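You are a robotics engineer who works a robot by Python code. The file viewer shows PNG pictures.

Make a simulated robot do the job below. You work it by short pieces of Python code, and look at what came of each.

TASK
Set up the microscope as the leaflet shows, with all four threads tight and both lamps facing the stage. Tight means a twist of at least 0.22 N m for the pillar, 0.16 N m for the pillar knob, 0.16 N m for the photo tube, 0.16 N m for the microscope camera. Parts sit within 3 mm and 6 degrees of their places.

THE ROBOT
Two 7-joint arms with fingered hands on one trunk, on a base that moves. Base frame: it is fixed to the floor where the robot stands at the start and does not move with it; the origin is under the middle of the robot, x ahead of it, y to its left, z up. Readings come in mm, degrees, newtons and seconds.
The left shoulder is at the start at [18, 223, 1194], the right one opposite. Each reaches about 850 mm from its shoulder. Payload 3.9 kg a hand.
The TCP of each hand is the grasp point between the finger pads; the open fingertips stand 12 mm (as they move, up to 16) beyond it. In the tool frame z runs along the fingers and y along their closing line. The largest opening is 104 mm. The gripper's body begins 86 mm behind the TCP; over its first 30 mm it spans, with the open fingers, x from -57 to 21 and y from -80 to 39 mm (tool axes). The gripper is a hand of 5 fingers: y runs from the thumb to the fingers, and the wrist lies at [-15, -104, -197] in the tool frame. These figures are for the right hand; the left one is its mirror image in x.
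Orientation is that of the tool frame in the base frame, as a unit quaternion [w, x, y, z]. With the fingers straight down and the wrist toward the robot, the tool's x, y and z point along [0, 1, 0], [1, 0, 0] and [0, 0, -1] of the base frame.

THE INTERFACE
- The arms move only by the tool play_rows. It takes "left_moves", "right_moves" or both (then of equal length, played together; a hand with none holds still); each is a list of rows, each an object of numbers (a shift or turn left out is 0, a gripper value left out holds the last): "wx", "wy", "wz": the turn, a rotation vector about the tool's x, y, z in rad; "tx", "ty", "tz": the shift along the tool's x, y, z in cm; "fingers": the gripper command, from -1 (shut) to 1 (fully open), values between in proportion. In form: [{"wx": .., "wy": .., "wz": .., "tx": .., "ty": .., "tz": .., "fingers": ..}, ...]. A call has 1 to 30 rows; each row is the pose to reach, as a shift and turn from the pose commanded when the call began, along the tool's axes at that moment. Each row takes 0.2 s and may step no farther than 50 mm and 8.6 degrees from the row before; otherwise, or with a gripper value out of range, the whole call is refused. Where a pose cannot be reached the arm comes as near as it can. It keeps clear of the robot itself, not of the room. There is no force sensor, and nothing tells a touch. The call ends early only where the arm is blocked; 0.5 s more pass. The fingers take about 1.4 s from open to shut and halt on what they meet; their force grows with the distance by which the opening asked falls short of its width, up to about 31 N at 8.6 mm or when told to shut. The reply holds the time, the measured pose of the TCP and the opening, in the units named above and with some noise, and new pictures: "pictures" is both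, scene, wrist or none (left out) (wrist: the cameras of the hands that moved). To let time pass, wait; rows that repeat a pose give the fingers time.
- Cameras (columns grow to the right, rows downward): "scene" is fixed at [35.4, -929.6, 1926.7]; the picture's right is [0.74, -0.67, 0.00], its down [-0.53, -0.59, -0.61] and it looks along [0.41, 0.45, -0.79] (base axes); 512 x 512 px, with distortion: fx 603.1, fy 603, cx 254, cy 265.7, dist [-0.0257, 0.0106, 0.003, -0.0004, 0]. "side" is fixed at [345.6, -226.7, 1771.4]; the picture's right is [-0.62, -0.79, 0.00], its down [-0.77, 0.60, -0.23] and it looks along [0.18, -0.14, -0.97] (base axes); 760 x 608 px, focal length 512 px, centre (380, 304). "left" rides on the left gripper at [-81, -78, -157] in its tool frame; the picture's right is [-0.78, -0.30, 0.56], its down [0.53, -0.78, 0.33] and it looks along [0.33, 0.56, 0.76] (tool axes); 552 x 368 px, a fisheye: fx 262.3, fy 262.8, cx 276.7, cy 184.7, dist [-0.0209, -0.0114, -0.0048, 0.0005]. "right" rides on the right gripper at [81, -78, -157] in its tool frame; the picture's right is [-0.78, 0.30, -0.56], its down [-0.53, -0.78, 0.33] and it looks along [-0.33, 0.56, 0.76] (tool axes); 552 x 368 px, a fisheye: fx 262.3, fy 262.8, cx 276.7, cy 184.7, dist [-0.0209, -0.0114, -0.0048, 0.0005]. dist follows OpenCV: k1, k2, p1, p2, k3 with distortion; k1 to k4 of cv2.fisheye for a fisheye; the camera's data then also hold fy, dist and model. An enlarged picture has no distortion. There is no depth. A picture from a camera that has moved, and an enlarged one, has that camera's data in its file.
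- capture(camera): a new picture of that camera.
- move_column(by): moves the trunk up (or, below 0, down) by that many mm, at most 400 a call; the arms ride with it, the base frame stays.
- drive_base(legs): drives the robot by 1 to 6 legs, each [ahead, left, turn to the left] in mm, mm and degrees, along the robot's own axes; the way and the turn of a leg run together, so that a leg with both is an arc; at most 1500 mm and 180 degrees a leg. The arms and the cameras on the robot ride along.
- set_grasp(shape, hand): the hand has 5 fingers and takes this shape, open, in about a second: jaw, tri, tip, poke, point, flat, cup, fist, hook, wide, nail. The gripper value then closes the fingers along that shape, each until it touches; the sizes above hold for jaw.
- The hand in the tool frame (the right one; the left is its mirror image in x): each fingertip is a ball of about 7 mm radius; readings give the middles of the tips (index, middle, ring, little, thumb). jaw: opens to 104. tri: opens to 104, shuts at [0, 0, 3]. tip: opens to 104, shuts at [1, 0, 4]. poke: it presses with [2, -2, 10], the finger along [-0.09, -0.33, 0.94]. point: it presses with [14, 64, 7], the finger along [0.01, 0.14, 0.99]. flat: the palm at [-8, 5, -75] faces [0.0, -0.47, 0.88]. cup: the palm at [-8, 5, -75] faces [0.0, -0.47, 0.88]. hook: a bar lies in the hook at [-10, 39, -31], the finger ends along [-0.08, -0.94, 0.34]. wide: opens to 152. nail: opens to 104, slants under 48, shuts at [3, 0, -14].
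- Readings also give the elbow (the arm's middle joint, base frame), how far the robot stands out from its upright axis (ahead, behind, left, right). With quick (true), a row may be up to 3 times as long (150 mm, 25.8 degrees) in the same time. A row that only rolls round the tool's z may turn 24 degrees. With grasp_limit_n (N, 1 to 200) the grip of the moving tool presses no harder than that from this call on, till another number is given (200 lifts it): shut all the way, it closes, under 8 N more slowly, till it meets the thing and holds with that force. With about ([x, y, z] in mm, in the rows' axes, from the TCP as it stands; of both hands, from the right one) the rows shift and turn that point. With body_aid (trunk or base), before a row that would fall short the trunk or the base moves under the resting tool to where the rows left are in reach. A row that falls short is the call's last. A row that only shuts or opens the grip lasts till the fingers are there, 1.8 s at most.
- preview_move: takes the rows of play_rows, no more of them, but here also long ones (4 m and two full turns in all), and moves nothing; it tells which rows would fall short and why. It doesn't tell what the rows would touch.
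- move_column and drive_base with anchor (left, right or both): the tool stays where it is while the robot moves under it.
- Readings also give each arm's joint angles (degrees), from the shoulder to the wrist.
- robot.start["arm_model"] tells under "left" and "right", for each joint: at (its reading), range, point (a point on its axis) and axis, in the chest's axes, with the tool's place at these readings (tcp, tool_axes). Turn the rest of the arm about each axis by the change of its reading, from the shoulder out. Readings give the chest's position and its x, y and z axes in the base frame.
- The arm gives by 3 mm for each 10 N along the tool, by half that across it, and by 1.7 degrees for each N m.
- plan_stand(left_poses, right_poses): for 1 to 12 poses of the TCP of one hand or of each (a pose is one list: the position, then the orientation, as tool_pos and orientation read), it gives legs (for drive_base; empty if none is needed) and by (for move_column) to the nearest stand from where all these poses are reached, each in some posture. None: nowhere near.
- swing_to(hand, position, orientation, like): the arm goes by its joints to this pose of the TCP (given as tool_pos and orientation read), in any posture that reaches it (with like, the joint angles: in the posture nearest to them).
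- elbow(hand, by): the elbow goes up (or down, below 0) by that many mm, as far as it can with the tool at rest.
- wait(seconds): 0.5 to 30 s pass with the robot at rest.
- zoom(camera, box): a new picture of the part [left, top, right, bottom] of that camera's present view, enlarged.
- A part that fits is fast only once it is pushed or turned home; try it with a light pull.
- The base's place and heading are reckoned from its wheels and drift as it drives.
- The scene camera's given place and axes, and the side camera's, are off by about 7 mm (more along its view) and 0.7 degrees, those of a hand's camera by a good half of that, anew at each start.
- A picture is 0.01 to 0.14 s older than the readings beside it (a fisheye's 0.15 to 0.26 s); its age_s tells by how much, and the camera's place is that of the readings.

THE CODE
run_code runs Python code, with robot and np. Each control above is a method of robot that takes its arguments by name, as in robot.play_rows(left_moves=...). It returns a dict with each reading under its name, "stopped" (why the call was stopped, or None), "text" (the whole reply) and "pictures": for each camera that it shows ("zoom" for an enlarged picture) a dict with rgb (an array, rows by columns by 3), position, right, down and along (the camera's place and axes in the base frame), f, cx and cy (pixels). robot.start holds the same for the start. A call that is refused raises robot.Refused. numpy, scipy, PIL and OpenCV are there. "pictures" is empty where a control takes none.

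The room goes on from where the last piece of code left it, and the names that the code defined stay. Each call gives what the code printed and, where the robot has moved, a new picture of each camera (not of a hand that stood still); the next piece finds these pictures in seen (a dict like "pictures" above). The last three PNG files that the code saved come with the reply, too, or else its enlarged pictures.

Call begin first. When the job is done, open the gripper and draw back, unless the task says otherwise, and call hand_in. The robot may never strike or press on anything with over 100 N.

Request:
begin()

```text
The code runs in /workdir/runs/start0.
t: 0.0
left_tool_pos: [502.4, -32.2, 1012.5]
left_orientation: [-0.001, 0.707, 0.707, 0.0]
left_gripper_width: 103.7
left_shape: jaw
left_fingertips: [[-6.1, 57.9, 3.6], [11.2, 59.2, 3.5], [28.1, 59.1, -0.4], [42.7, 56.7, -18.3], [-0.5, -59.6, 2.3]]
left_joint angles: [94.5, 13.8, -90.7, 96.7, 56.1, -85.4, 84.6]
left_elbow: [339.1, 282.7, 1208.4]
right_tool_pos: [337.7, -386.0, 989.2]
right_orientation: [-0.001, 0.708, 0.707, 0.0]
right_gripper_width: 103.9
right_shape: jaw
right_fingertips: [[6.4, 58.2, 3.7], [-10.9, 58.3, 3.9], [-28.4, 58.9, -0.2], [-43.4, 56.8, -18.8], [0.0, -59.0, 1.8]]
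right_joint angles: [23.8, 113.2, -37.1, 135.2, 65.1, -37.8, 52.5]
right_elbow: [-13.0, -528.9, 1308.5]
trunk travel left (down, up): [-309.0, 83.0]
robot x, y, heading: [-1.3, 0.1, 0.2]
stands out: [578.0, 362.0, 333.0, 607.0]
chest position: [-20.9, -3.1, 1193.6]
chest axes: [[0.9996, 0.0001, -0.0266], [0.0, 1.0, 0.0019], [0.0266, -0.0019, 0.9996]]
at 0 s; pictures: scene, right, left, side
```

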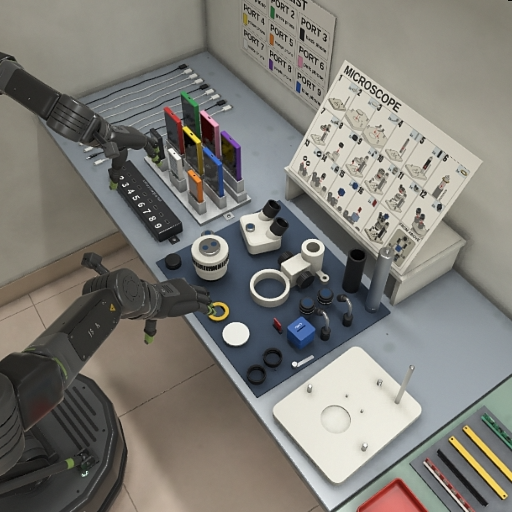

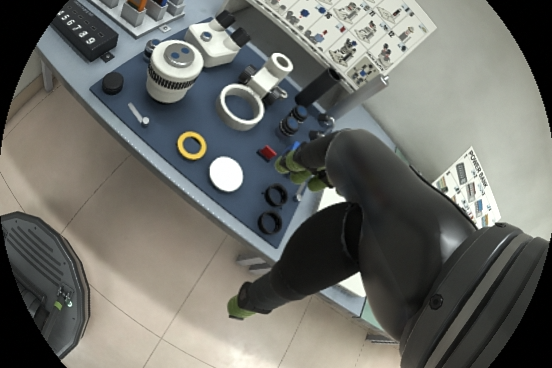

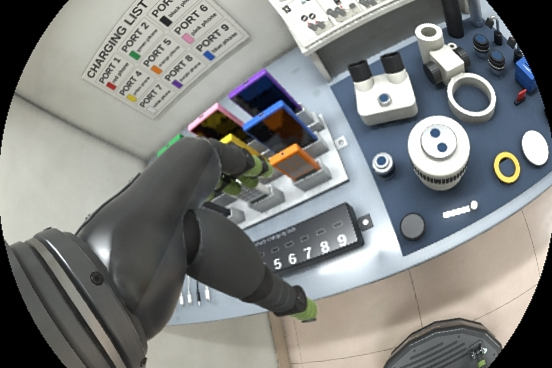

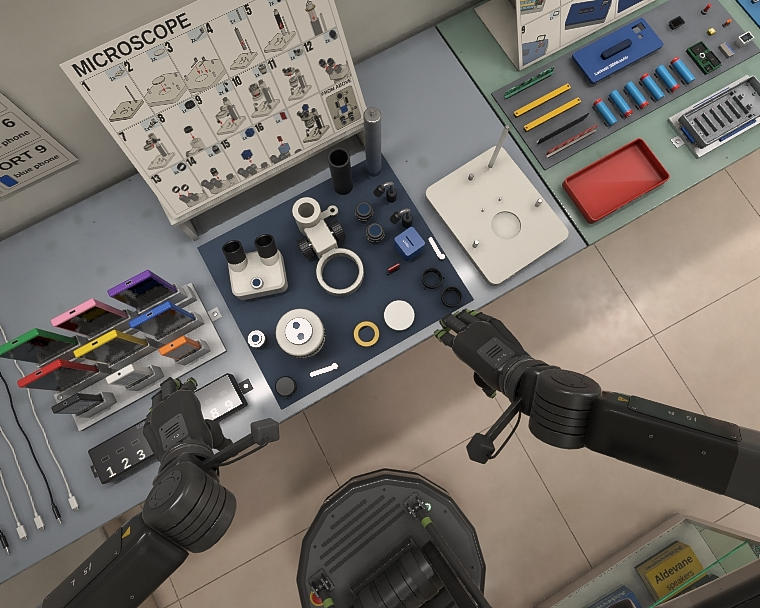

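```python
import time
from PIL import Image
print(robot.start.keys())
print(robot.start['arm_model'])
r=robot.zoom(camera='side', box=[55,0,375,230])
print(r['pictures']['zoom']['rgb'].shape)
print({k:v for k,v in r['pictures']['zoom'].items() if k!='rgb'})
r=robot.zoom(camera='scene', box=[280,55,490,280])
```

```text
dict_keys(['stopped', 'text', 't', 'left_tool_pos', 'left_orientation', 'left_gripper_width', 'left_shape', 'left_fingertips', 'left_joint angles', 'left_elbow', 'right_tool_pos', 'right_orientation', 'right_gripper_width', 'right_shape', 'right_fingertips', 'right_joint angles', 'right_elbow', 'trunk travel left (down, up)', 'robot x, y, heading', 'stands out', 'chest position', 'chest axes', 'pictures', 'arm_model'])
{'left': {'at': [94.53, 13.79, -90.74, 96.69, 56.13, -85.41, 84.56], 'range': [[-66.0, 170.0], [-23.0, 147.0], [-147.0, 147.0], [2.0, 144.0], [-164.0, 164.0], [-115.0, 115.0], [-172.0, 172.0]], 'point': [[39.4, 155.8, 0.3], [39.4, 225.3, 0.2], [134.6, 248.7, 7.7], [361.4, 284.0, 25.5], [393.2, 190.5, 26.9], [418.7, -13.6, 26.7], [453.0, -13.7, -16.3]], 'axis': [[-0.0001, -1.0, 0.0019], [-0.0794, 0.0019, 0.9968], [-0.9681, -0.2385, -0.0767], [0.0764, 0.0106, -0.997], [-0.1242, 0.9923, 0.001], [-0.7789, -0.0968, -0.6197], [-0.6227, 0.002, 0.7824]], 'slides': [False, False, False, False, False, False, False], 'tcp': [528.3, -29.1, -167.7], 'tool_axes': [[-0.0004, 1.0, -0.0028], [0.9996, 0.0004, 0.0265], [0.0265, -0.0028, -0.9996]]}, 'right': {'at': [23.77, 113.18, -37.1, 135.24, 65.13, -37.77, 52.53], 'range': [[-66.0, 170.0], [-23.0, 147.0], [-147.0, 147.0], [2.0, 144.0], [-164.0, 164.0], [-115.0, 115.0], [-172.0, 172.0]], 'point': [[39.4, -151.3, 0.9], [39.4, -220.8, 1.0], [23.8, -311.1, 36.6], [6.4, -526.5, 115.9], [93.6, -495.9, 80.9], [254.9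, -396.2, 1.2], [289.2, -396.3, -41.8]], 'axis': [[-0.0001, -1.0, 0.0019], [-0.915, -0.0007, -0.4035], [-0.1589, -0.9186, 0.3619], [0.2561, 0.3157, 0.9136], [0.7842, 0.4848, -0.3873], [0.6205, -0.6072, 0.4963], [0.6232, -0.0024, -0.7821]], 'slides': [False, False, False, False, False, False, False], 'tcp': [364.6, -381.8, -193.2], 'tool_axes': [[0.0004, 1.0, -0.0027], [0.9996, -0.0004, 0.027], [0.027, -0.0027, -0.9996]]}}
(608, 760, 3)
{'position': array([ 345.6, -226.7, 1771.4]), 'right': array([-0.6161, -0.7876,  0.    ]), 'down': array([-0.7673,  0.6002, -0.2259]), 'along': array([ 0.1779, -0.1392, -0.9742]), 'f': 1216.4, 'cx': 771.9, 'cy': 722.0, 'age_s': 0.087}
at 0 s; pictures: 002_zoom.png, 003_zoom.png
```

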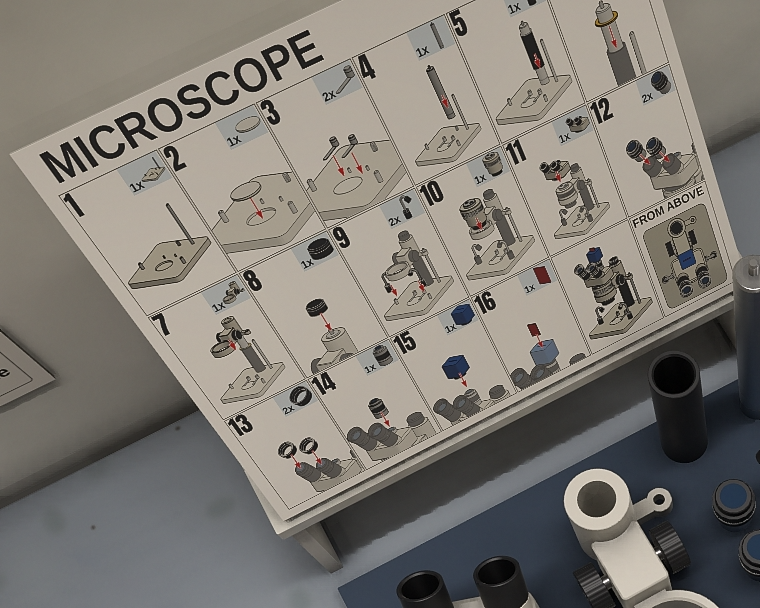

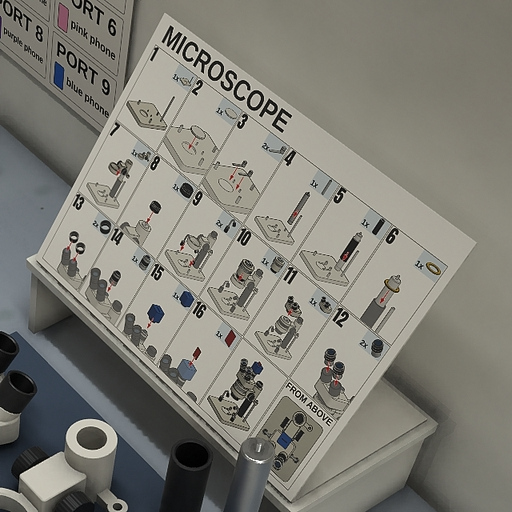

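```python
import cv2
def save(a,n): Image.fromarray(a).save(n)
def zm(cam,box):
    return robot.zoom(camera=cam, box=[int(b) for b in box])['pictures']['zoom']
zm('side',[75,60,200,160]);zm('side',[170,20,295,120]);zm('side',[250,0,375,100])
```

```text
at 0 s; pictures: 004_zoom.png, 005_zoom.png, 006_zoom.png
```

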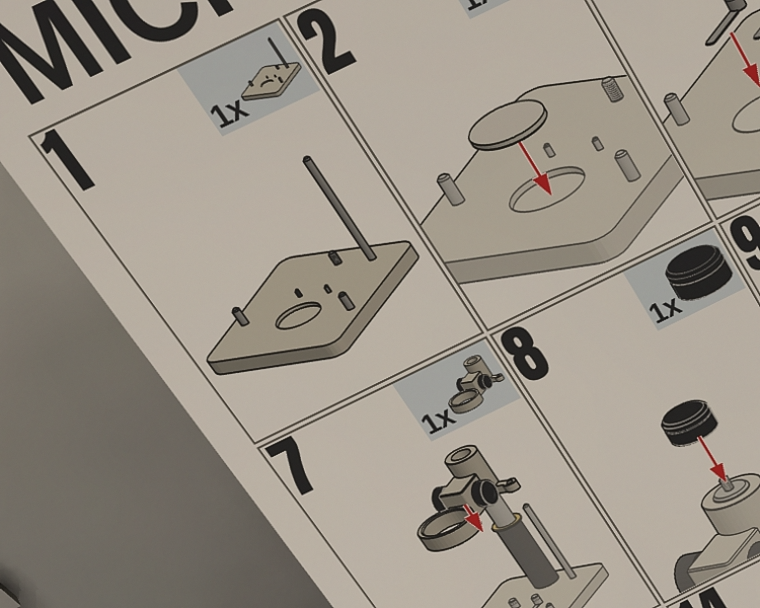

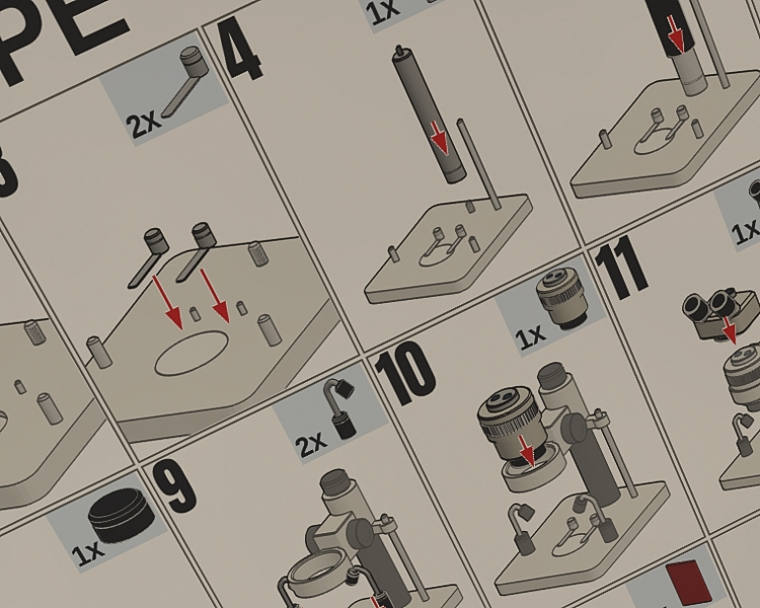

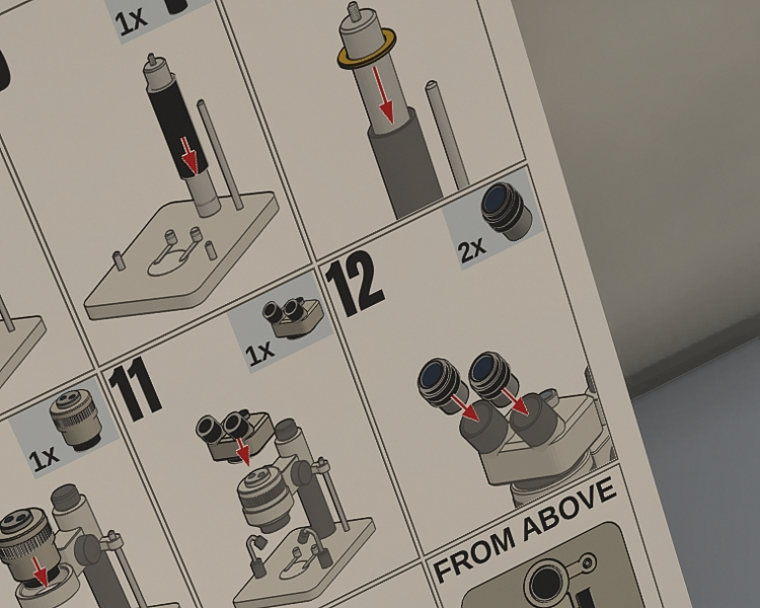

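```python
zm('side',[110,110,235,210]);zm('side',[190,80,315,180]);zm('side',[260,50,385,150])
```

```text
at 0 s; pictures: 007_zoom.png, 008_zoom.png, 009_zoom.png
```

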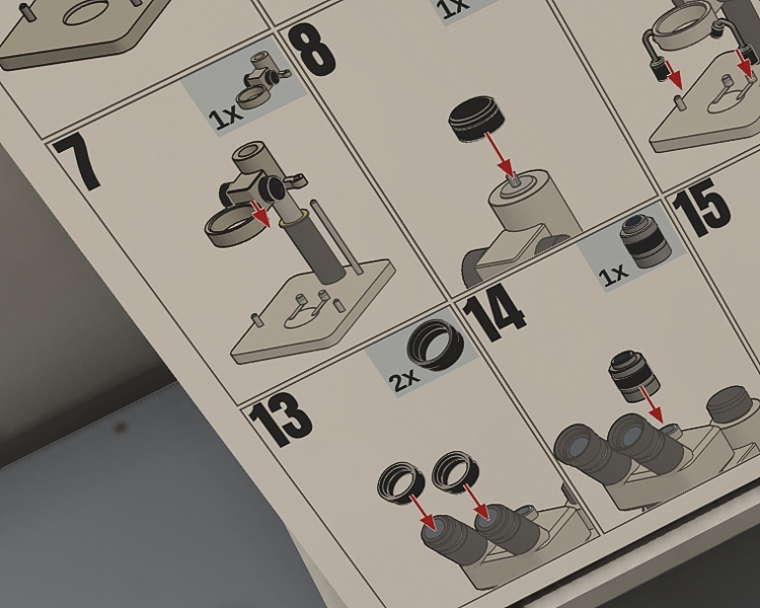

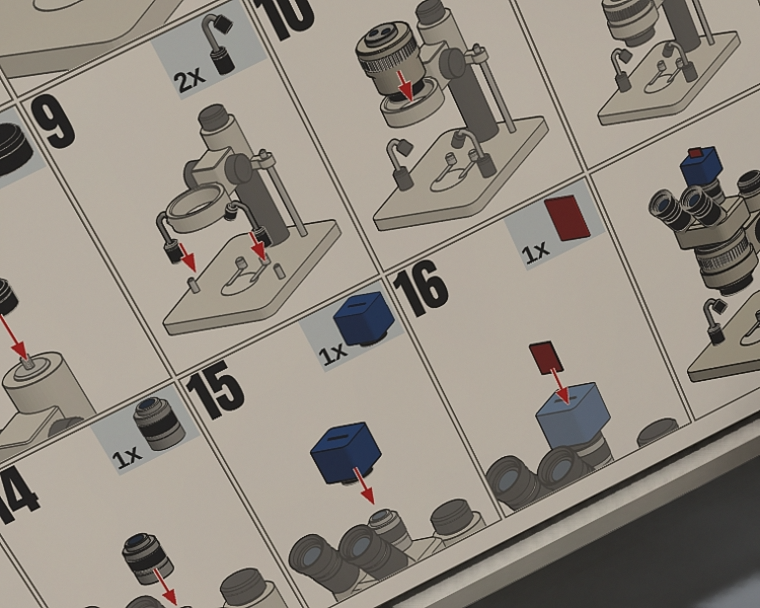

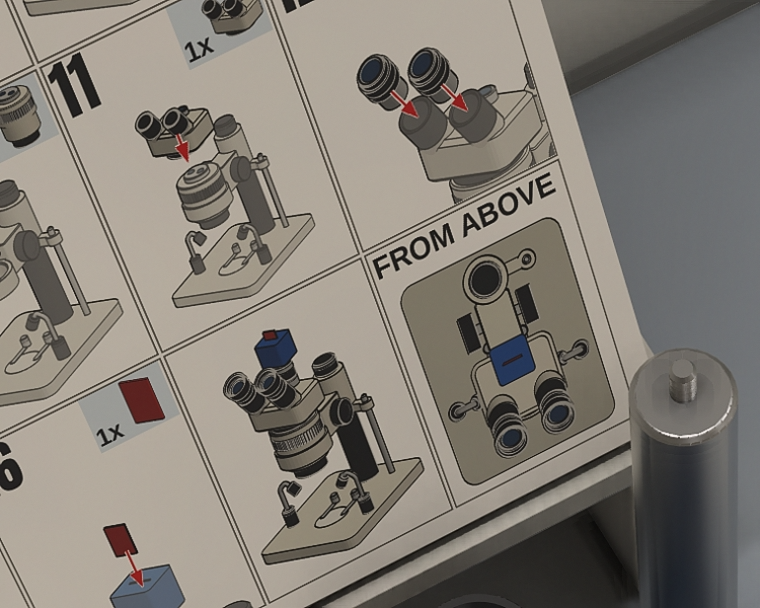

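```python
zm('side',[210,225,380,410]);zm('side',[310,160,490,320]);zm('side',[410,120,590,290])
```

```text
at 0 s; pictures: 010_zoom.png, 011_zoom.png, 012_zoom.png
```

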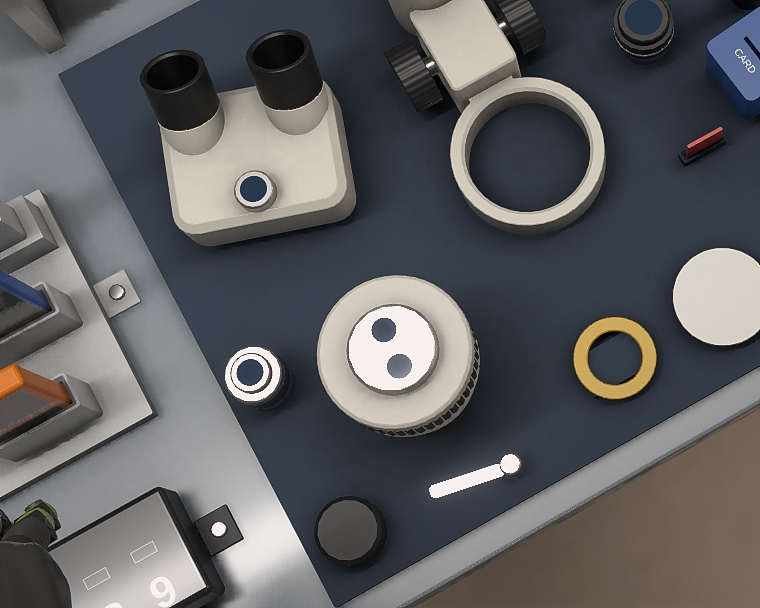

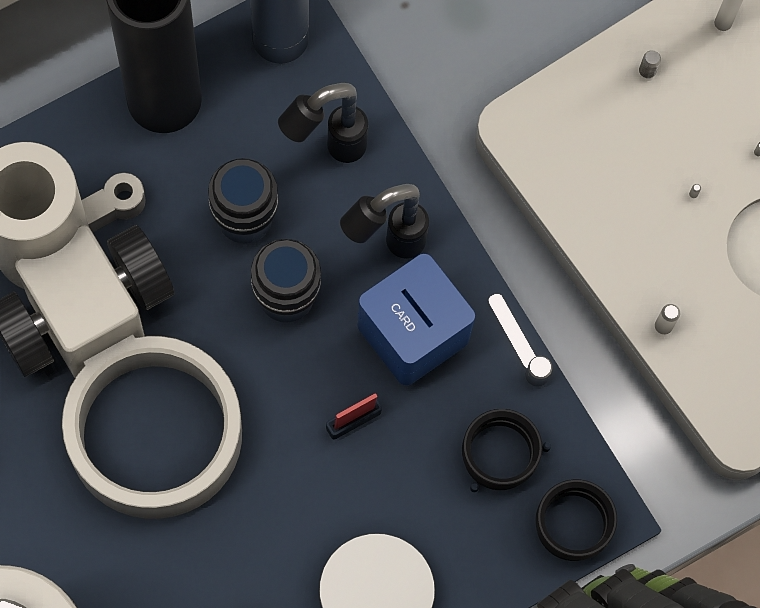

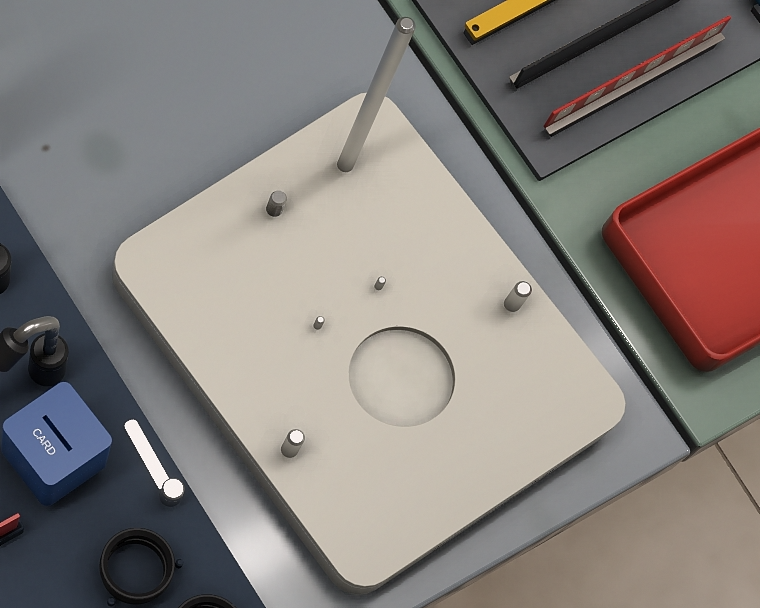

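```python
zm('scene',[150,190,300,340]);zm('scene',[235,240,395,400]);zm('scene',[270,335,430,495])
```

```text
at 0 s; pictures: 013_zoom.png, 014_zoom.png, 015_zoom.png
```

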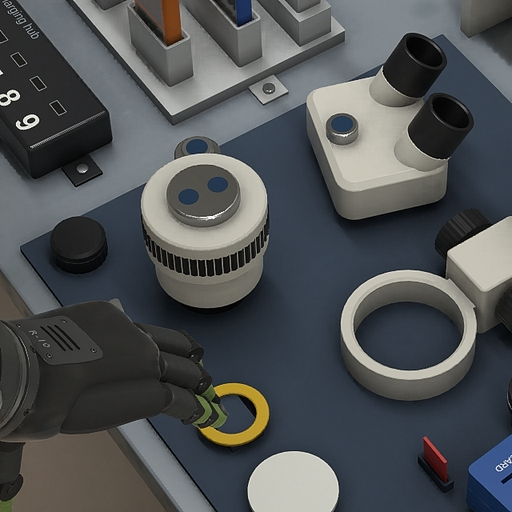

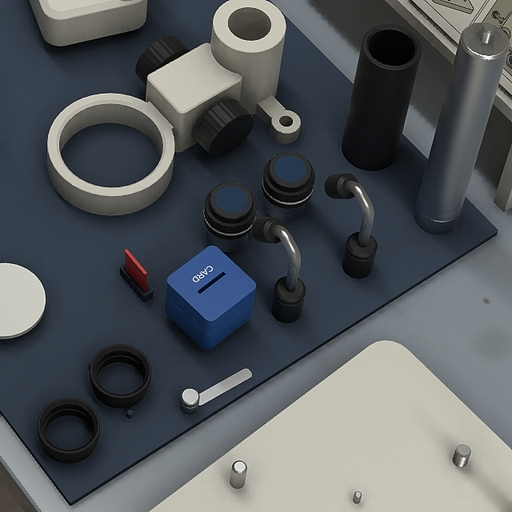

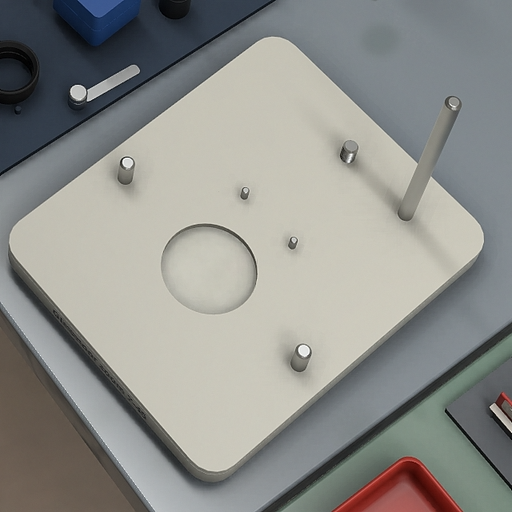

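```python
import os
lib = r'''
import numpy as np, cv2, pickle, time
from PIL import Image
from scipy.spatial.transform import Rotation as Rot
from scipy.optimize import least_squares
np.set_printoptions(precision=2, suppress=True, linewidth=160)
def save(a,n): Image.fromarray(a).save(n)
def q2R(q): return Rot.from_quat([q[1],q[2],q[3],q[0]]).as_matrix()
def R2q(R):
    q=Rot.from_matrix(R).as_quat(); return [float(q[3]),float(q[0]),float(q[1]),float(q[2])]
def rv(v): return Rot.from_rotvec(v).as_matrix()
def Rx(d): return rv([np.radians(d),0,0])
def Ry(d): return rv([0,np.radians(d),0])
def Rz(d): return rv([0,0,np.radians(d)])
def unit(v):
    v=np.array(v,float); return v/np.linalg.norm(v)
def camR(p):
    M=np.array([p['right'],p['down'],p['along']],float).T
    U,S,Vt=np.linalg.svd(M); return U@Vt
def ray0(p,uv):
    d=camR(p)@np.array([(uv[0]-p['cx'])/p['f'],(uv[1]-p['cy'])/p['f'],1.0]); return np.array(p['position'],float),unit(d)
def tri_rays(rays):
    A=np.zeros((3,3));b=np.zeros(3)
    for o,d in rays:
        M=np.eye(3)-np.outer(d,d);A+=M;b+=M@o
    X=np.linalg.solve(A,b)
    return X,[float(np.linalg.norm(np.cross(X-o,d))) for o,d in rays]
'''
open('lib0.py','w').write(lib); exec(lib)
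A1=zm('side',[410,120,590,290]);B1=zm('scene',[270,335,430,495])
A2=zm('side',[310,160,490,320]);B2=zm('scene',[235,240,395,400])
A3=zm('side',[210,225,380,410]);B3=zm('scene',[150,190,300,340])
for n,a,pa,b,pb in [('rodtop',A1,(405,24),B1,(453,102)),('stud',A1,(277,197),B1,(350,146)),('lampL',A1,(295,437),B1,(127,162)),('lampR',A1,(523,289),B1,(303,351)),('pinL',A1,(320,320),B1,(245,189)),('pinR',A1,(381,280),B1,(293,239)),('recess',A1,(402,376),B1,(209,268)),
 ('clip1',A2,(540,367),B2,(190,396)),('eye1',A2,(286,267),B2,(230,198)),('eye2',A2,(242,185),B2,(289,168)),('cam',A2,(417,307),B2,(210,284)),('cup1',A2,(502,448),B2,(120,369)),('cup2',A2,(577,519),B2,(68,422)),('card',A2,(357,407),B2,(136,260)),('eyelet',A2,(123,191),B2,(286,121)),('bore',A2,(24,190),B2,(248,22)),('ring',A2,(152,420),B2,(110,146)),
 ('knob',A3,(347,531),B3,(79,237)),('zoom',A3,(392,347),B3,(203,190)),('port',A3,(253,188),B3,(342,125)),('ptube',A3,(250,372),B3,(197,147)),('washer',A3,(614,358),B3,(235,414)),('disc',A3,(722,296),B3,(293,491)),('tubeL',A3,(173,74),B3,(426,51)),('tubeR',A3,(279,53),B3,(452,112))]:
    print(n,*tri_rays([ray0(a,pa),ray0(b,pb)]))
print(os.listdir('.'))
print({k:(v if k!='rgb' else v.shape) for k,v in robot.start['pictures']['right'].items()})
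print({k:(v if k!='rgb' else v.shape) for k,v in robot.start['pictures']['scene'].items()})
```

```text
rodtop [ 614.16 -733.57  929.99] [4.490702643401459, 4.490702643401622]
stud [ 618.32 -682.45  794.88] [5.565059845286242, 5.565059845286385]
lampL [ 500.34 -594.28  798.55] [4.475525967554367, 4.475525967554332]
lampR [ 488.17 -753.56  801.31] [3.963219994105762, 3.963219994105774]
pinL [ 547.15 -655.51  788.46] [4.550327618582783, 4.550327618582836]
pinR [ 544.1  -699.18  788.85] [4.639755213391325, 4.639755213391434]
recess [ 494.09 -674.52  778.91] [4.208791311518051, 4.208791311518192]
clip1 [ 523.31 -528.53  773.64] [4.889457184895278, 4.889457184895317]
eye1 [ 640.77 -447.96  807.4 ] [5.912806606917511, 5.912806606917494]
eye2 [ 691.01 -457.82  807.15] [6.5321873091174805, 6.532187309117276]
cam [ 581.07 -488.35  806.53] [6.167646461021577, 6.167646461021742]
cup1 [ 500.85 -483.15  776.77] [4.440048769485749, 4.440048769485551]
cup2 [ 446.88 -489.44  778.17] [3.929085631749762, 3.929085631749996]
card [ 562.62 -433.6   790.95] [4.640041137699178, 4.640041137699153]
eyelet [ 740.44 -412.38  773.28] [6.8591205817626975, 6.859120581762694]
bore [ 745.83 -360.47  838.56] [6.870900396827943, 6.870900396827727]
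ring [ 623.98 -345.02  780.3 ] [7.013913297057772, 7.013913297057689]
knob [ 508.35 -121.59  765.92] [5.242110265625106, 5.242110265625108]
zoom [ 558.92 -208.91  857.01] [5.712169687559578, 5.7121696875599035]
port [ 695.23 -199.26  812.87] [7.315796389344789, 7.315796389344993]
ptube [ 612.06 -133.45  795.59] [6.461572206813956, 6.461572206813739]
washer [ 494.57 -309.85  760.79] [4.467835681965687, 4.4678356819657905]
disc [ 482.69 -384.38  765.9 ] [5.347624507307054, 5.347624507307132]
tubeL [ 772.37 -203.18  837.96] [6.102769710158132, 6.102769710158207]
tubeR [ 744.51 -259.24  839.01] [6.046023067445135, 6.04602306744495]
['now.json', '.link', '.new', '.mark', '.shown', 'lib0.py', 'printed.txt', 'pics']
{'position': array([ 260.4, -305.3, 1146.5]), 'right': array([ 0.3 , -0.78,  0.56]), 'down': array([-0.78, -0.53, -0.33]), 'along': array([ 0.56, -0.33, -0.76]), 'f': 262.3, 'cx': 276.7, 'cy': 184.7, 'fy': 262.8, 'dist': array([-0.02, -0.01, -0.  ,  0.  ]), 'model': 'fisheye', 'age_s': 0.173, 'rgb': (368, 552, 3)}
{'position': array([  35.4, -929.6, 1926.7]), 'right': array([ 0.74, -0.67,  0.  ]), 'down': array([-0.53, -0.59, -0.61]), 'along': array([ 0.41,  0.45, -0.79]), 'f': 603.1, 'cx': 254.0, 'cy': 265.7, 'fy': 603.0, 'dist': array([-0.03,  0.01,  0.  , -0.  ,  0.  ]), 'model': 'radial', 'age_s': 0.081, 'rgb': (512, 512, 3)}
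at 0 s; pictures: 019_zoom.png, 020_zoom.png, 021_zoom.png
```

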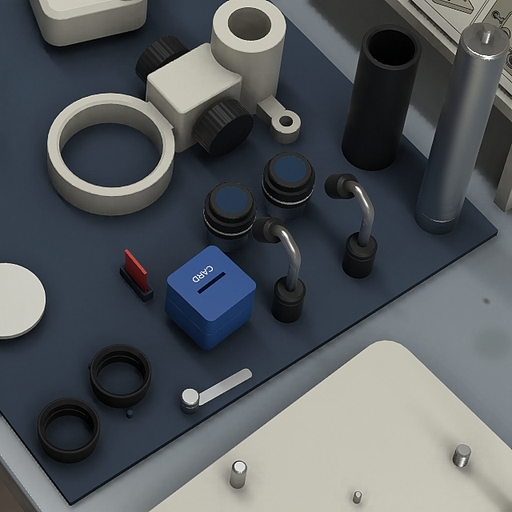

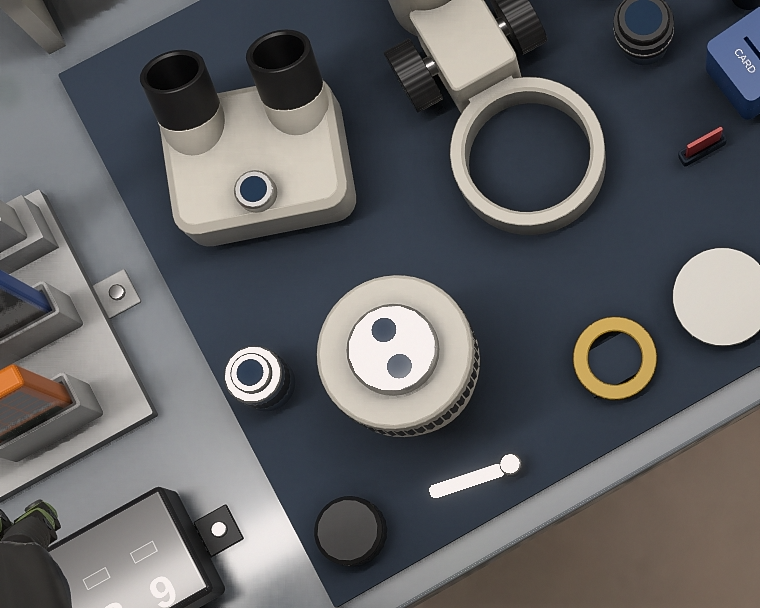

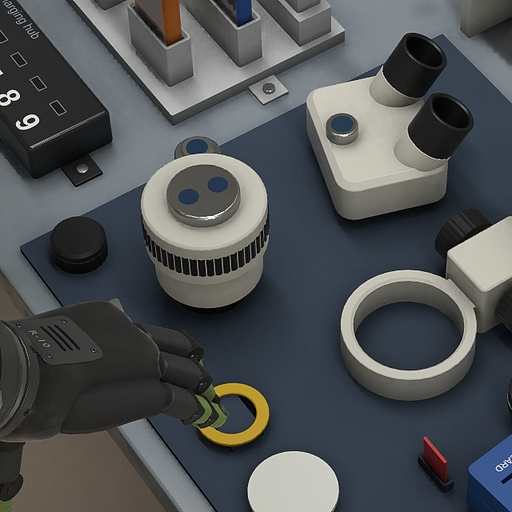

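```python
C1=zm('side',[480,380,760,608]);C2=zm('scene',[0,250,262,512]);C3=zm('side',[270,440,490,608])
```

```text
at 0 s; pictures: 022_zoom.png, 023_zoom.png, 024_zoom.png
```

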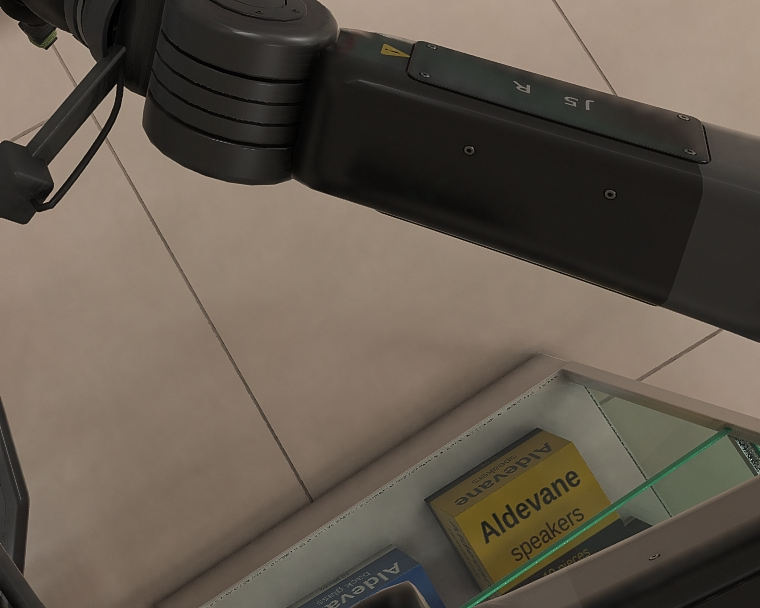

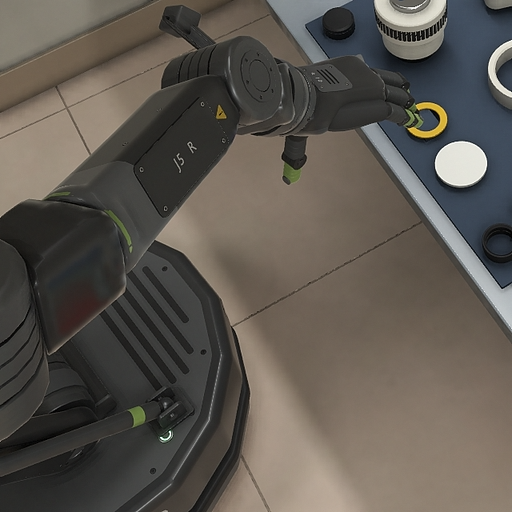

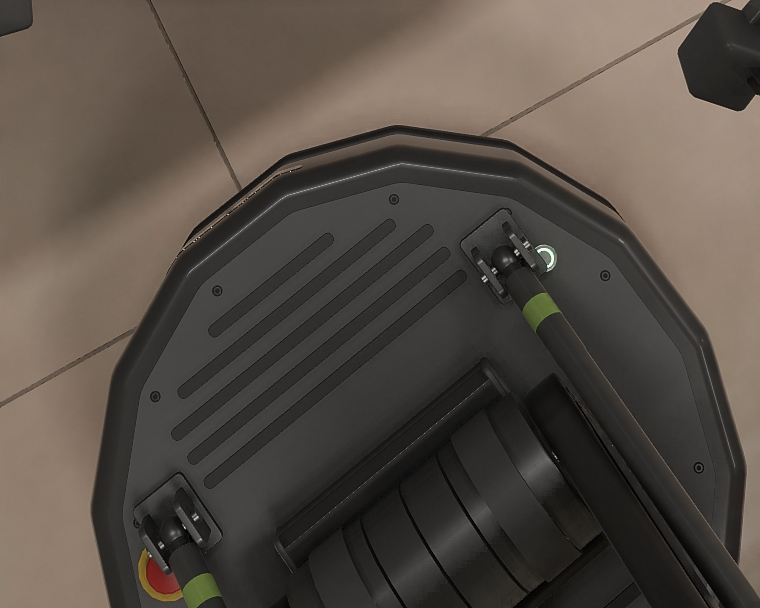

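```python
lib1 = r'''
AM=robot.start['arm_model']
def fk_chest(h,q,upto=False):
    m=AM[h];R=np.eye(3);t=np.zeros(3);pts=[];axs=[]
    for i in range(7):
        p=np.array(m['point'][i]);a=unit(m['axis'][i])
        pts.append(R@p+t);axs.append(R@a)
        Ri=rv(a*np.radians(q[i]-m['at'][i]))
        t=t+R@(p-Ri@p);R=R@Ri
    P=R@np.array(m['tcp'])+t;T=R@np.array(m['tool_axes']).T
    return (P,T,pts,axs) if upto else (P,T)
def ik(h,P,T,chest,CR,q0,iters=60,margin=3):
    Pc=CR.T@(np.array(P)-chest);Tc=CR.T@T
    rg=np.array(AM[h]['range']);q=np.array(q0,float)
    for it in range(iters):
        p,R,pts,axs=fk_chest(h,q,True)
        e=np.r_[(Pc-p)/300,Rot.from_matrix(Tc@R.T).as_rotvec()]
        if np.linalg.norm(e)<2e-3: return q,True
        J=np.array([np.r_[np.cross(a,p-pt)/300,a] for a,pt in zip(axs,pts)]).T
        w=np.ones(7)
        for k in range(2):
            Jw=J*w
            dq=w*(Jw.T@np.linalg.solve(Jw@Jw.T+1e-3*np.eye(6),e))
            blk=((q<=rg[:,0]+margin+.01)&(dq<0))|((q>=rg[:,1]-margin-.01)&(dq>0))
            if not blk.any():break
            w[blk]=0
        s=np.abs(dq).max()
        if s>0.4:dq*=0.4/s
        q=np.clip(q+np.degrees(dq),rg[:,0]+margin,rg[:,1]-margin)
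    return q,False
DOWN=np.array([[0,1,0],[1,0,0],[0,0,-1.]]).T
def TD(yaw): return Rz(yaw)@DOWN
'''
open('lib1.py','w').write(lib1); exec(lib1)
st=robot.start
def yawrange(h,P,chest,CR=np.eye(3)):
    q0=st[h+'_joint angles'];out=[]
    seeds=[q0,[60,45,-45,90,30,-45,30],[90,60,-60,70,60,-60,60]]
    ok0=[]
    for y in range(-120,181,20):
        yy=y if h=='right' else -y
        ok=False
        for s in seeds:
            q,ok=ik(h,P,TD(yy),chest,CR,s,40)
            if ok: seeds=[q]+seeds[-3:];break
        ok0.append('#' if ok else '.')
    return ''.join(ok0)
t0=time.time()
pts={'disc':(490,-675,785),'pil':(618,-682,950),'card':(500,-675,1150),'hold':(690,-350,800),'pilsrc':(790,-520,900),'knob':(508,-121,765),'head':(720,-210,800),'cup':(447,-489,770)}
for ch in [(100,-450,1194),(130,-450,1120),(130,-380,1120)]:
    print(ch)
    for n,P in pts.items():
        print('%8s'%n,yawrange('right',P,np.array(ch)),yawrange('left',P,np.array(ch)))
print(time.time()-t0)
```

```text
(100, -450, 1194)
    disc .############### .......######...
     pil ################ .......####.....
    card ################ .......######...
    hold .....######..... .###########....
  pilsrc ....######...... ......###.......
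    knob ................ ################
    head ................ .##########.....
     cup ...############# ...#############
(130, -450, 1120)
    disc ..############## .......#######..
     pil ################ .......#####....
    card ###############. .......######...
    hold ....########.... ##############..
  pilsrc ...########..... .....#####......
    knob ................ .###############
    head ................ ############....
     cup ....############ ....############
(130, -380, 1120)
    disc ..############## .........###....
     pil ################ ................
    card .#############.. .........##.....
    hold ..###########... .############...
  pilsrc ..#########..... .......##.......
    knob .......######... ..##############
    head ......#####..... #############...
     cup ...####.######## ....############
42.64292001724243
at 0 s; pictures: none, as the robot has not moved
```

```python
lib2 = r'''
S={}
def upd(r):
    S['r']=r; return r
def pose(h,r=None):
    r=r or S['r']; return np.array(r[h+'_tool_pos'],float),q2R(r[h+'_orientation'])
CMD={}
def sync(h):
    CMD[h]=pose(h)
def mkrow(h,P,R,f=None):
    P0,R0=CMD[h]; t=R0.T@(np.array(P)-P0)/10; w=Rot.from_matrix(R0.T@R).as_rotvec()
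    d=dict(tx=float(t[0]),ty=float(t[1]),tz=float(t[2]),wx=float(w[0]),wy=float(w[1]),wz=float(w[2]))
    if f is not None:d['fingers']=float(f)
    return d
def interp(P0,R0,P1,R1,step=30,astep=7,about=None):
    w=Rot.from_matrix(R1@R0.T).as_rotvec();a=np.zeros(3) if about is None else np.array(about,float)
    A0=P0+R0@a;A1=P1+R1@a
    n=max(1,int(np.ceil(max((np.linalg.norm(A1-A0)+np.linalg.norm(w)*np.linalg.norm(a))/step,np.degrees(np.linalg.norm(w))/astep))))
    out=[]
    for i in range(1,n+1):
        R=rv(w*i/n)@R0; out.append((A0+(A1-A0)*i/n-R@a,R))
    return out
def play(h,poses,f=None,verbose=True,**kw):
    r=None
    while poses:
        ch=[]
        for p in poses[:30]:
            if np.linalg.norm(Rot.from_matrix(CMD[h][1].T@p[1]).as_rotvec())>2.9:break
            ch.append(p)
        poses=poses[len(ch):]
        r=upd(robot.play_rows(**{h+'_moves':[mkrow(h,p[0],p[1],f) for p in ch]},**kw))
        CMD[h]=(np.array(ch[-1][0],float),ch[-1][1])
        if r['stopped']:
            print('STOPPED',r['stopped']);print(r['text'][:600]);sync(h);S['stop']=True;return r
    S['stop']=False
    if verbose:rep(h)
    return r
def err(h):
    P,R=pose(h);Pc,Rc=CMD[h]
    return P-Pc,np.degrees(Rot.from_matrix(R@Rc.T).as_rotvec())
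def rep(h):
    e,w=err(h);r=S['r']
    print(h,'P',pose(h)[0],'err',e,'rot',w,'w',r[h+'_gripper_width'],'q',np.round(r[h+'_joint angles']).astype(int))
def move(h,P=None,R=None,step=30,astep=7,f=None,about=None,**kw):
    P0,R0=CMD[h]
    P=P0 if P is None else np.array(P,float);R=R0 if R is None else R
    return play(h,interp(P0,R0,P,R,step,astep,about),f,**kw)
def rel(h,d,**kw): return move(h,CMD[h][0]+np.array(d,float),**kw)
def path(h,wps,step=30,astep=7,**kw):
    P0,R0=CMD[h];ps=[]
    for P,R in wps:
        P=P0 if P is None else np.array(P,float);R=R0 if R is None else R
        ps+=interp(P0,R0,P,R,step,astep);P0,R0=P,R
    return play(h,ps,**kw)
def grip(h,f,n=1,**kw): return play(h,[CMD[h]]*n,f,**kw)
def wopen(w,mx=104): return float(np.clip(2*w/mx-1,-1,1))
'''
open('lib2.py','w').write(lib2); exec(lib2)
rs=[robot.wait(seconds=0.5) for i in range(6)]
print(np.array([r['right_tool_pos']+r['right_orientation'] for r in rs]).round(3).tolist())
upd(rs[-1]);sync('left');sync('right')
print(rs[-1]['text'])
print(rs[-1]['right_joint angles'],rs[-1]['right_orientation'])
CMD['left']=(CMD['left'][0],DOWN);CMD['right']=(CMD['right'][0],DOWN)
move('left',[420,150,1100]);move('right',[380,-300,1100])
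print(S['r']['text'])
c=robot.capture(camera='right');print(c.keys())
```

```text
[[338.1, -385.9, 989.1, -0.001, 0.708, 0.707, 0.0], [337.7, -386.1, 988.9, -0.001, 0.708, 0.707, 0.0], [337.8, -386.2, 989.0, -0.001, 0.708, 0.707, 0.0], [337.8, -386.2, 989.1, -0.001, 0.708, 0.707, 0.0], [337.8, -386.2, 989.0, -0.001, 0.708, 0.707, 0.0], [337.8, -386.2, 989.0, -0.001, 0.708, 0.707, 0.0]]
t: 3.1
left_tool_pos: [502.5, -32.1, 1012.6]
left_orientation: [-0.001, 0.707, 0.707, 0.0]
left_gripper_width: 103.7
left_shape: jaw
left_fingertips: [[-6.1, 57.9, 3.6], [11.2, 59.2, 3.5], [28.1, 59.1, -0.4], [42.7, 56.7, -18.3], [-0.5, -59.6, 2.3]]
left_joint angles: [94.5, 13.8, -90.7, 96.6, 56.2, -85.4, 84.5]
left_elbow: [339.7, 281.9, 1212.8]
right_tool_pos: [337.8, -386.2, 989.0]
right_orientation: [-0.001, 0.708, 0.707, 0.0]
right_gripper_width: 103.9
right_shape: jaw
right_fingertips: [[6.4, 58.2, 3.7], [-10.9, 58.3, 3.9], [-28.4, 58.9, -0.2], [-43.4, 56.8, -18.8], [0.0, -59.0, 1.8]]
right_joint angles: [23.8, 113.2, -37.1, 135.2, 65.2, -37.7, 52.4]
right_elbow: [-13.0, -528.9, 1308.5]
trunk travel left (down, up): [-309.0, 83.0]
robot x, y, heading: [-1.3, 0.1, 0.2]
stands out: [579.0, 362.0, 333.0, 607.0]
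chest position: [-20.9, -3.1, 1193.6]
chest axes: [[0.9996, 0.0001, -0.0266], [0.0, 1.0, 0.0019], [0.0266, -0.0019, 0.9996]]
[23.8, 113.2, -37.1, 135.2, 65.2, -37.7, 52.4] [-0.001, 0.708, 0.707, 0.0]
left P [ 420.6  150.6 1098.9] err [ 0.6  0.6 -1.1] rot [0. 0. 0.] w 103.4 q [103  49 -82 126  70 -91  76]
right P [ 378.7 -298.9 1100.9] err [-1.3  1.1  0.9] rot [ 0.08  0.08 -0.08] w 103.7 q [ -3 117  17 132  87 -56  57]
t: 8.0
left_tool_pos: [420.7, 150.1, 1098.7]
left_orientation: [-0.001, 0.707, 0.707, 0.0]
left_gripper_width: 103.4
left_shape: jaw
left_fingertips: [[-6.1, 57.9, 3.6], [11.2, 59.2, 3.5], [28.1, 59.1, -0.4], [42.7, 56.7, -18.3], [-0.5, -59.6, 2.3]]
left_joint angles: [104.6, 48.6, -82.2, 126.2, 71.2, -90.9, 76.4]
left_elbow: [246.1, 456.8, 1244.9]
right_tool_pos: [378.7, -298.9, 1100.9]
right_orientation: [-0.001, 0.708, 0.707, 0.0]
right_gripper_width: 103.7
right_shape: jaw
right_fingertips: [[6.4, 58.2, 3.7], [-10.9, 58.3, 3.9], [-28.4, 58.9, -0.2], [-43.4, 56.8, -18.8], [0.0, -59.0, 1.8]]
right_joint angles: [-3.1, 117.3, 16.9, 132.1, 87.0, -56.0, 57.0]
right_elbow: [48.9, -509.9, 1344.5]
right joints allow a turn about the tool's z of: [120.0, -210.0]
trunk travel left (down, up): [-309.0, 83.0]
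robot x, y, heading: [-1.3, 0.1, 0.2]
stands out: [497.0, 365.0, 522.0, 592.0]
chest position: [-21.6, -0.5, 1189.9]
chest axes: [[0.9996, 0.0001, -0.0288], [-0.0001, 1.0, 0.0005], [0.0288, -0.0005, 0.9996]]
dict_keys(['stopped', 'text', 'taken', 'pictures'])
at 8 s; pictures: scene, right, left, side
```

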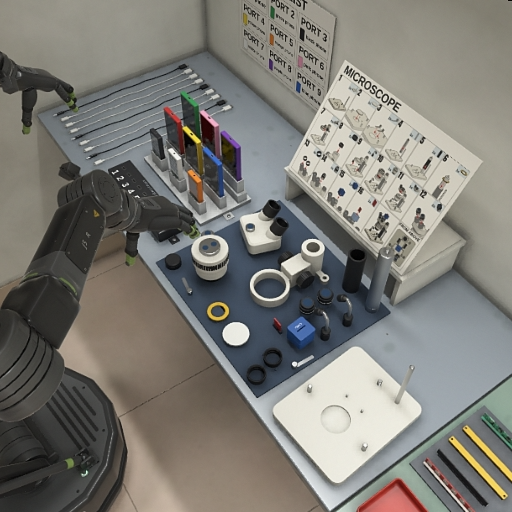

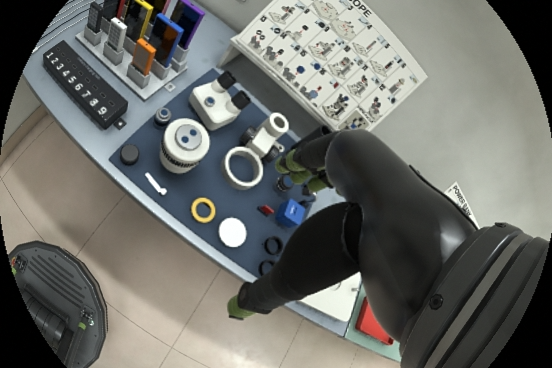

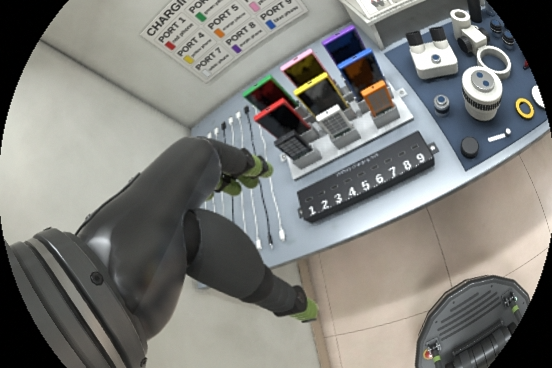

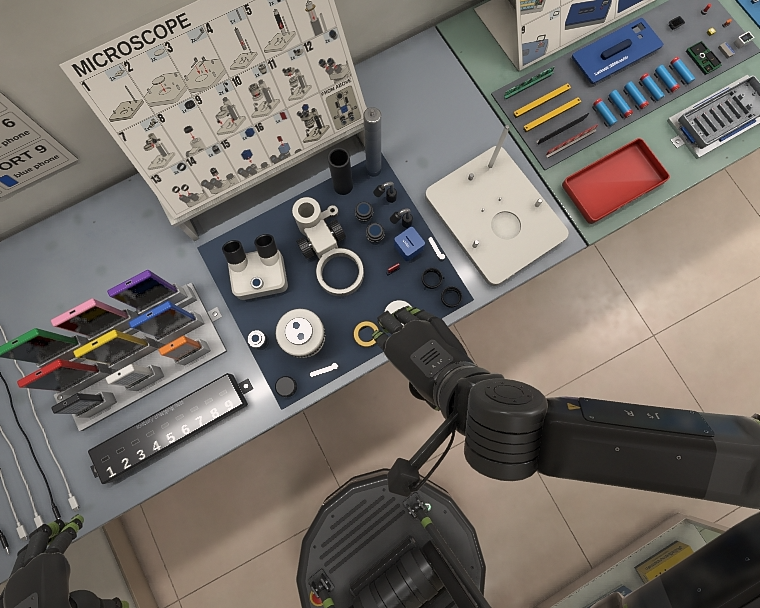

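```python
r=upd(robot.drive_base(legs=[[0,-430,0],[120,0,0]]));print(r['text']);sync('left');sync('right')
```

```text
t: 12.2
left_tool_pos: [545.1, -266.6, 1098.6]
left_orientation: [-0.001, 0.708, 0.707, -0.001]
left_gripper_width: 103.4
left_shape: jaw
left_fingertips: [[-6.1, 57.9, 3.6], [11.2, 59.2, 3.5], [28.1, 59.1, -0.4], [42.7, 56.7, -18.3], [-0.5, -59.6, 2.3]]
left_joint angles: [104.6, 48.6, -82.2, 126.2, 71.2, -90.9, 76.4]
left_elbow: [365.5, 39.4, 1244.6]
right_tool_pos: [503.5, -715.6, 1101.9]
right_orientation: [-0.001, 0.708, 0.707, 0.0]
right_gripper_width: 103.7
right_shape: jaw
right_fingertips: [[6.4, 58.2, 3.7], [-10.9, 58.3, 3.9], [-28.4, 58.9, -0.2], [-43.4, 56.8, -18.8], [0.0, -59.0, 1.8]]
right_joint angles: [-3.1, 117.3, 16.9, 132.1, 87.0, -56.0, 57.0]
right_elbow: [173.8, -928.6, 1341.7]
trunk travel left (down, up): [-305.0, 87.0]
robot x, y, heading: [122.0, -416.3, -0.2]
stands out: [499.0, 364.0, 522.0, 592.0]
chest position: [103.2, -417.3, 1189.9]
chest axes: [[0.9995, -0.0003, -0.0303], [0.0003, 1.0, 0.0006], [0.0303, -0.0006, 0.9995]]
at 12 s; pictures: scene, right, left, side
```

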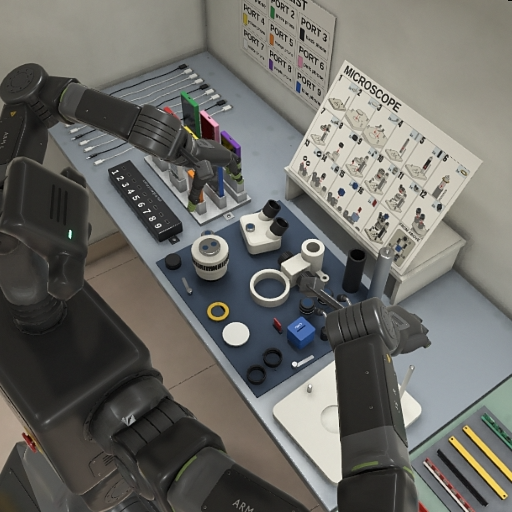

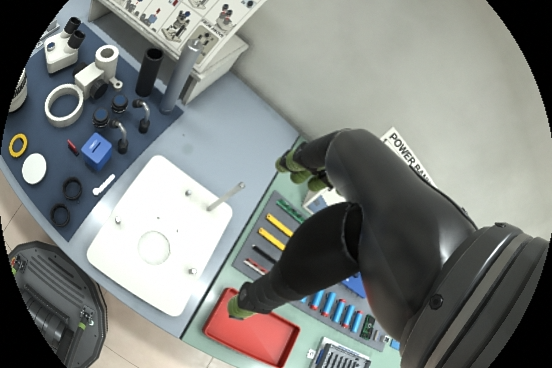

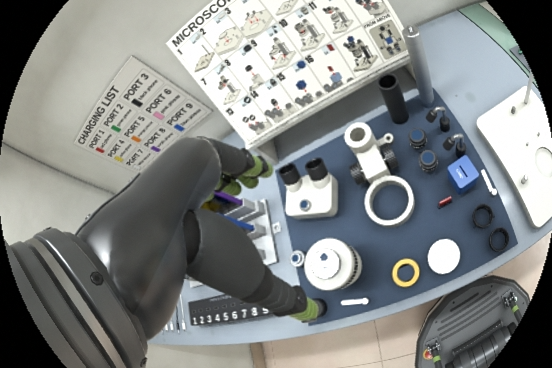

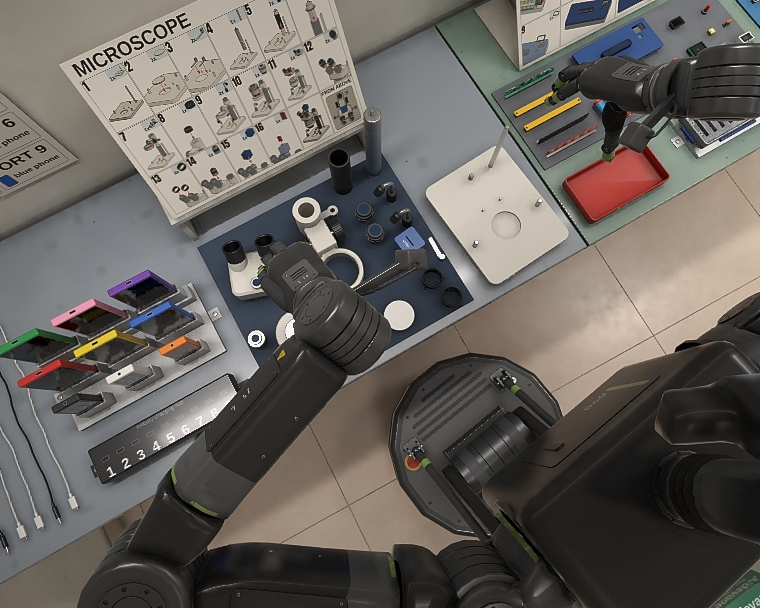

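```python
for box in ([330,90,552,300],[380,180,472,241]):
    z=zm('left',box);print({k:(v if k!='rgb' else v.shape) for k,v in z.items()}, z['right'].tolist(),z['along'].tolist())
c=robot.capture(camera='left')['pictures']['left'];print(c['position'].tolist(),c['right'].tolist(),c['along'].tolist())
z=zm('right',[80,150,250,320]);print({k:(v if k!='rgb' else v.shape) for k,v in z.items()})
```

```text
{'position': array([ 468.4, -347.1, 1255.5]), 'right': array([-0.3 , -0.78, -0.56]), 'down': array([-0.78,  0.53, -0.33]), 'along': array([ 0.55,  0.34, -0.76]), 'f': 128.7, 'cx': 275.8, 'cy': 275.8, 'age_s': 0.223, 'rgb': (552, 552, 3)} [-0.2965, -0.7759, -0.5568] [0.5535, 0.3355, -0.7623]
{'position': array([ 468.4, -347.1, 1255.5]), 'right': array([-0.3 , -0.78, -0.56]), 'down': array([-0.78,  0.53, -0.33]), 'along': array([ 0.55,  0.34, -0.76]), 'f': 1001.4, 'cx': -418.2, 'cy': 147.9, 'age_s': 0.223, 'rgb': (552, 552, 3)} [-0.2965, -0.7759, -0.5568] [0.5535, 0.3355, -0.7623]
[468.4, -347.1, 1255.5] [-0.2965, -0.7759, -0.5568] [0.5535, 0.3355, -0.7623]
{'position': array([ 426.4, -634. , 1257.1]), 'right': array([ 0.3 , -0.78,  0.55]), 'down': array([-0.78, -0.53, -0.33]), 'along': array([ 0.55, -0.33, -0.76]), 'f': 540.5, 'cx': 607.2, 'cy': 113.2, 'age_s': 0.178, 'rgb': (552, 552, 3)}
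at 12 s; pictures: 037_zoom.png, 038_zoom.png, 040_zoom.png
```

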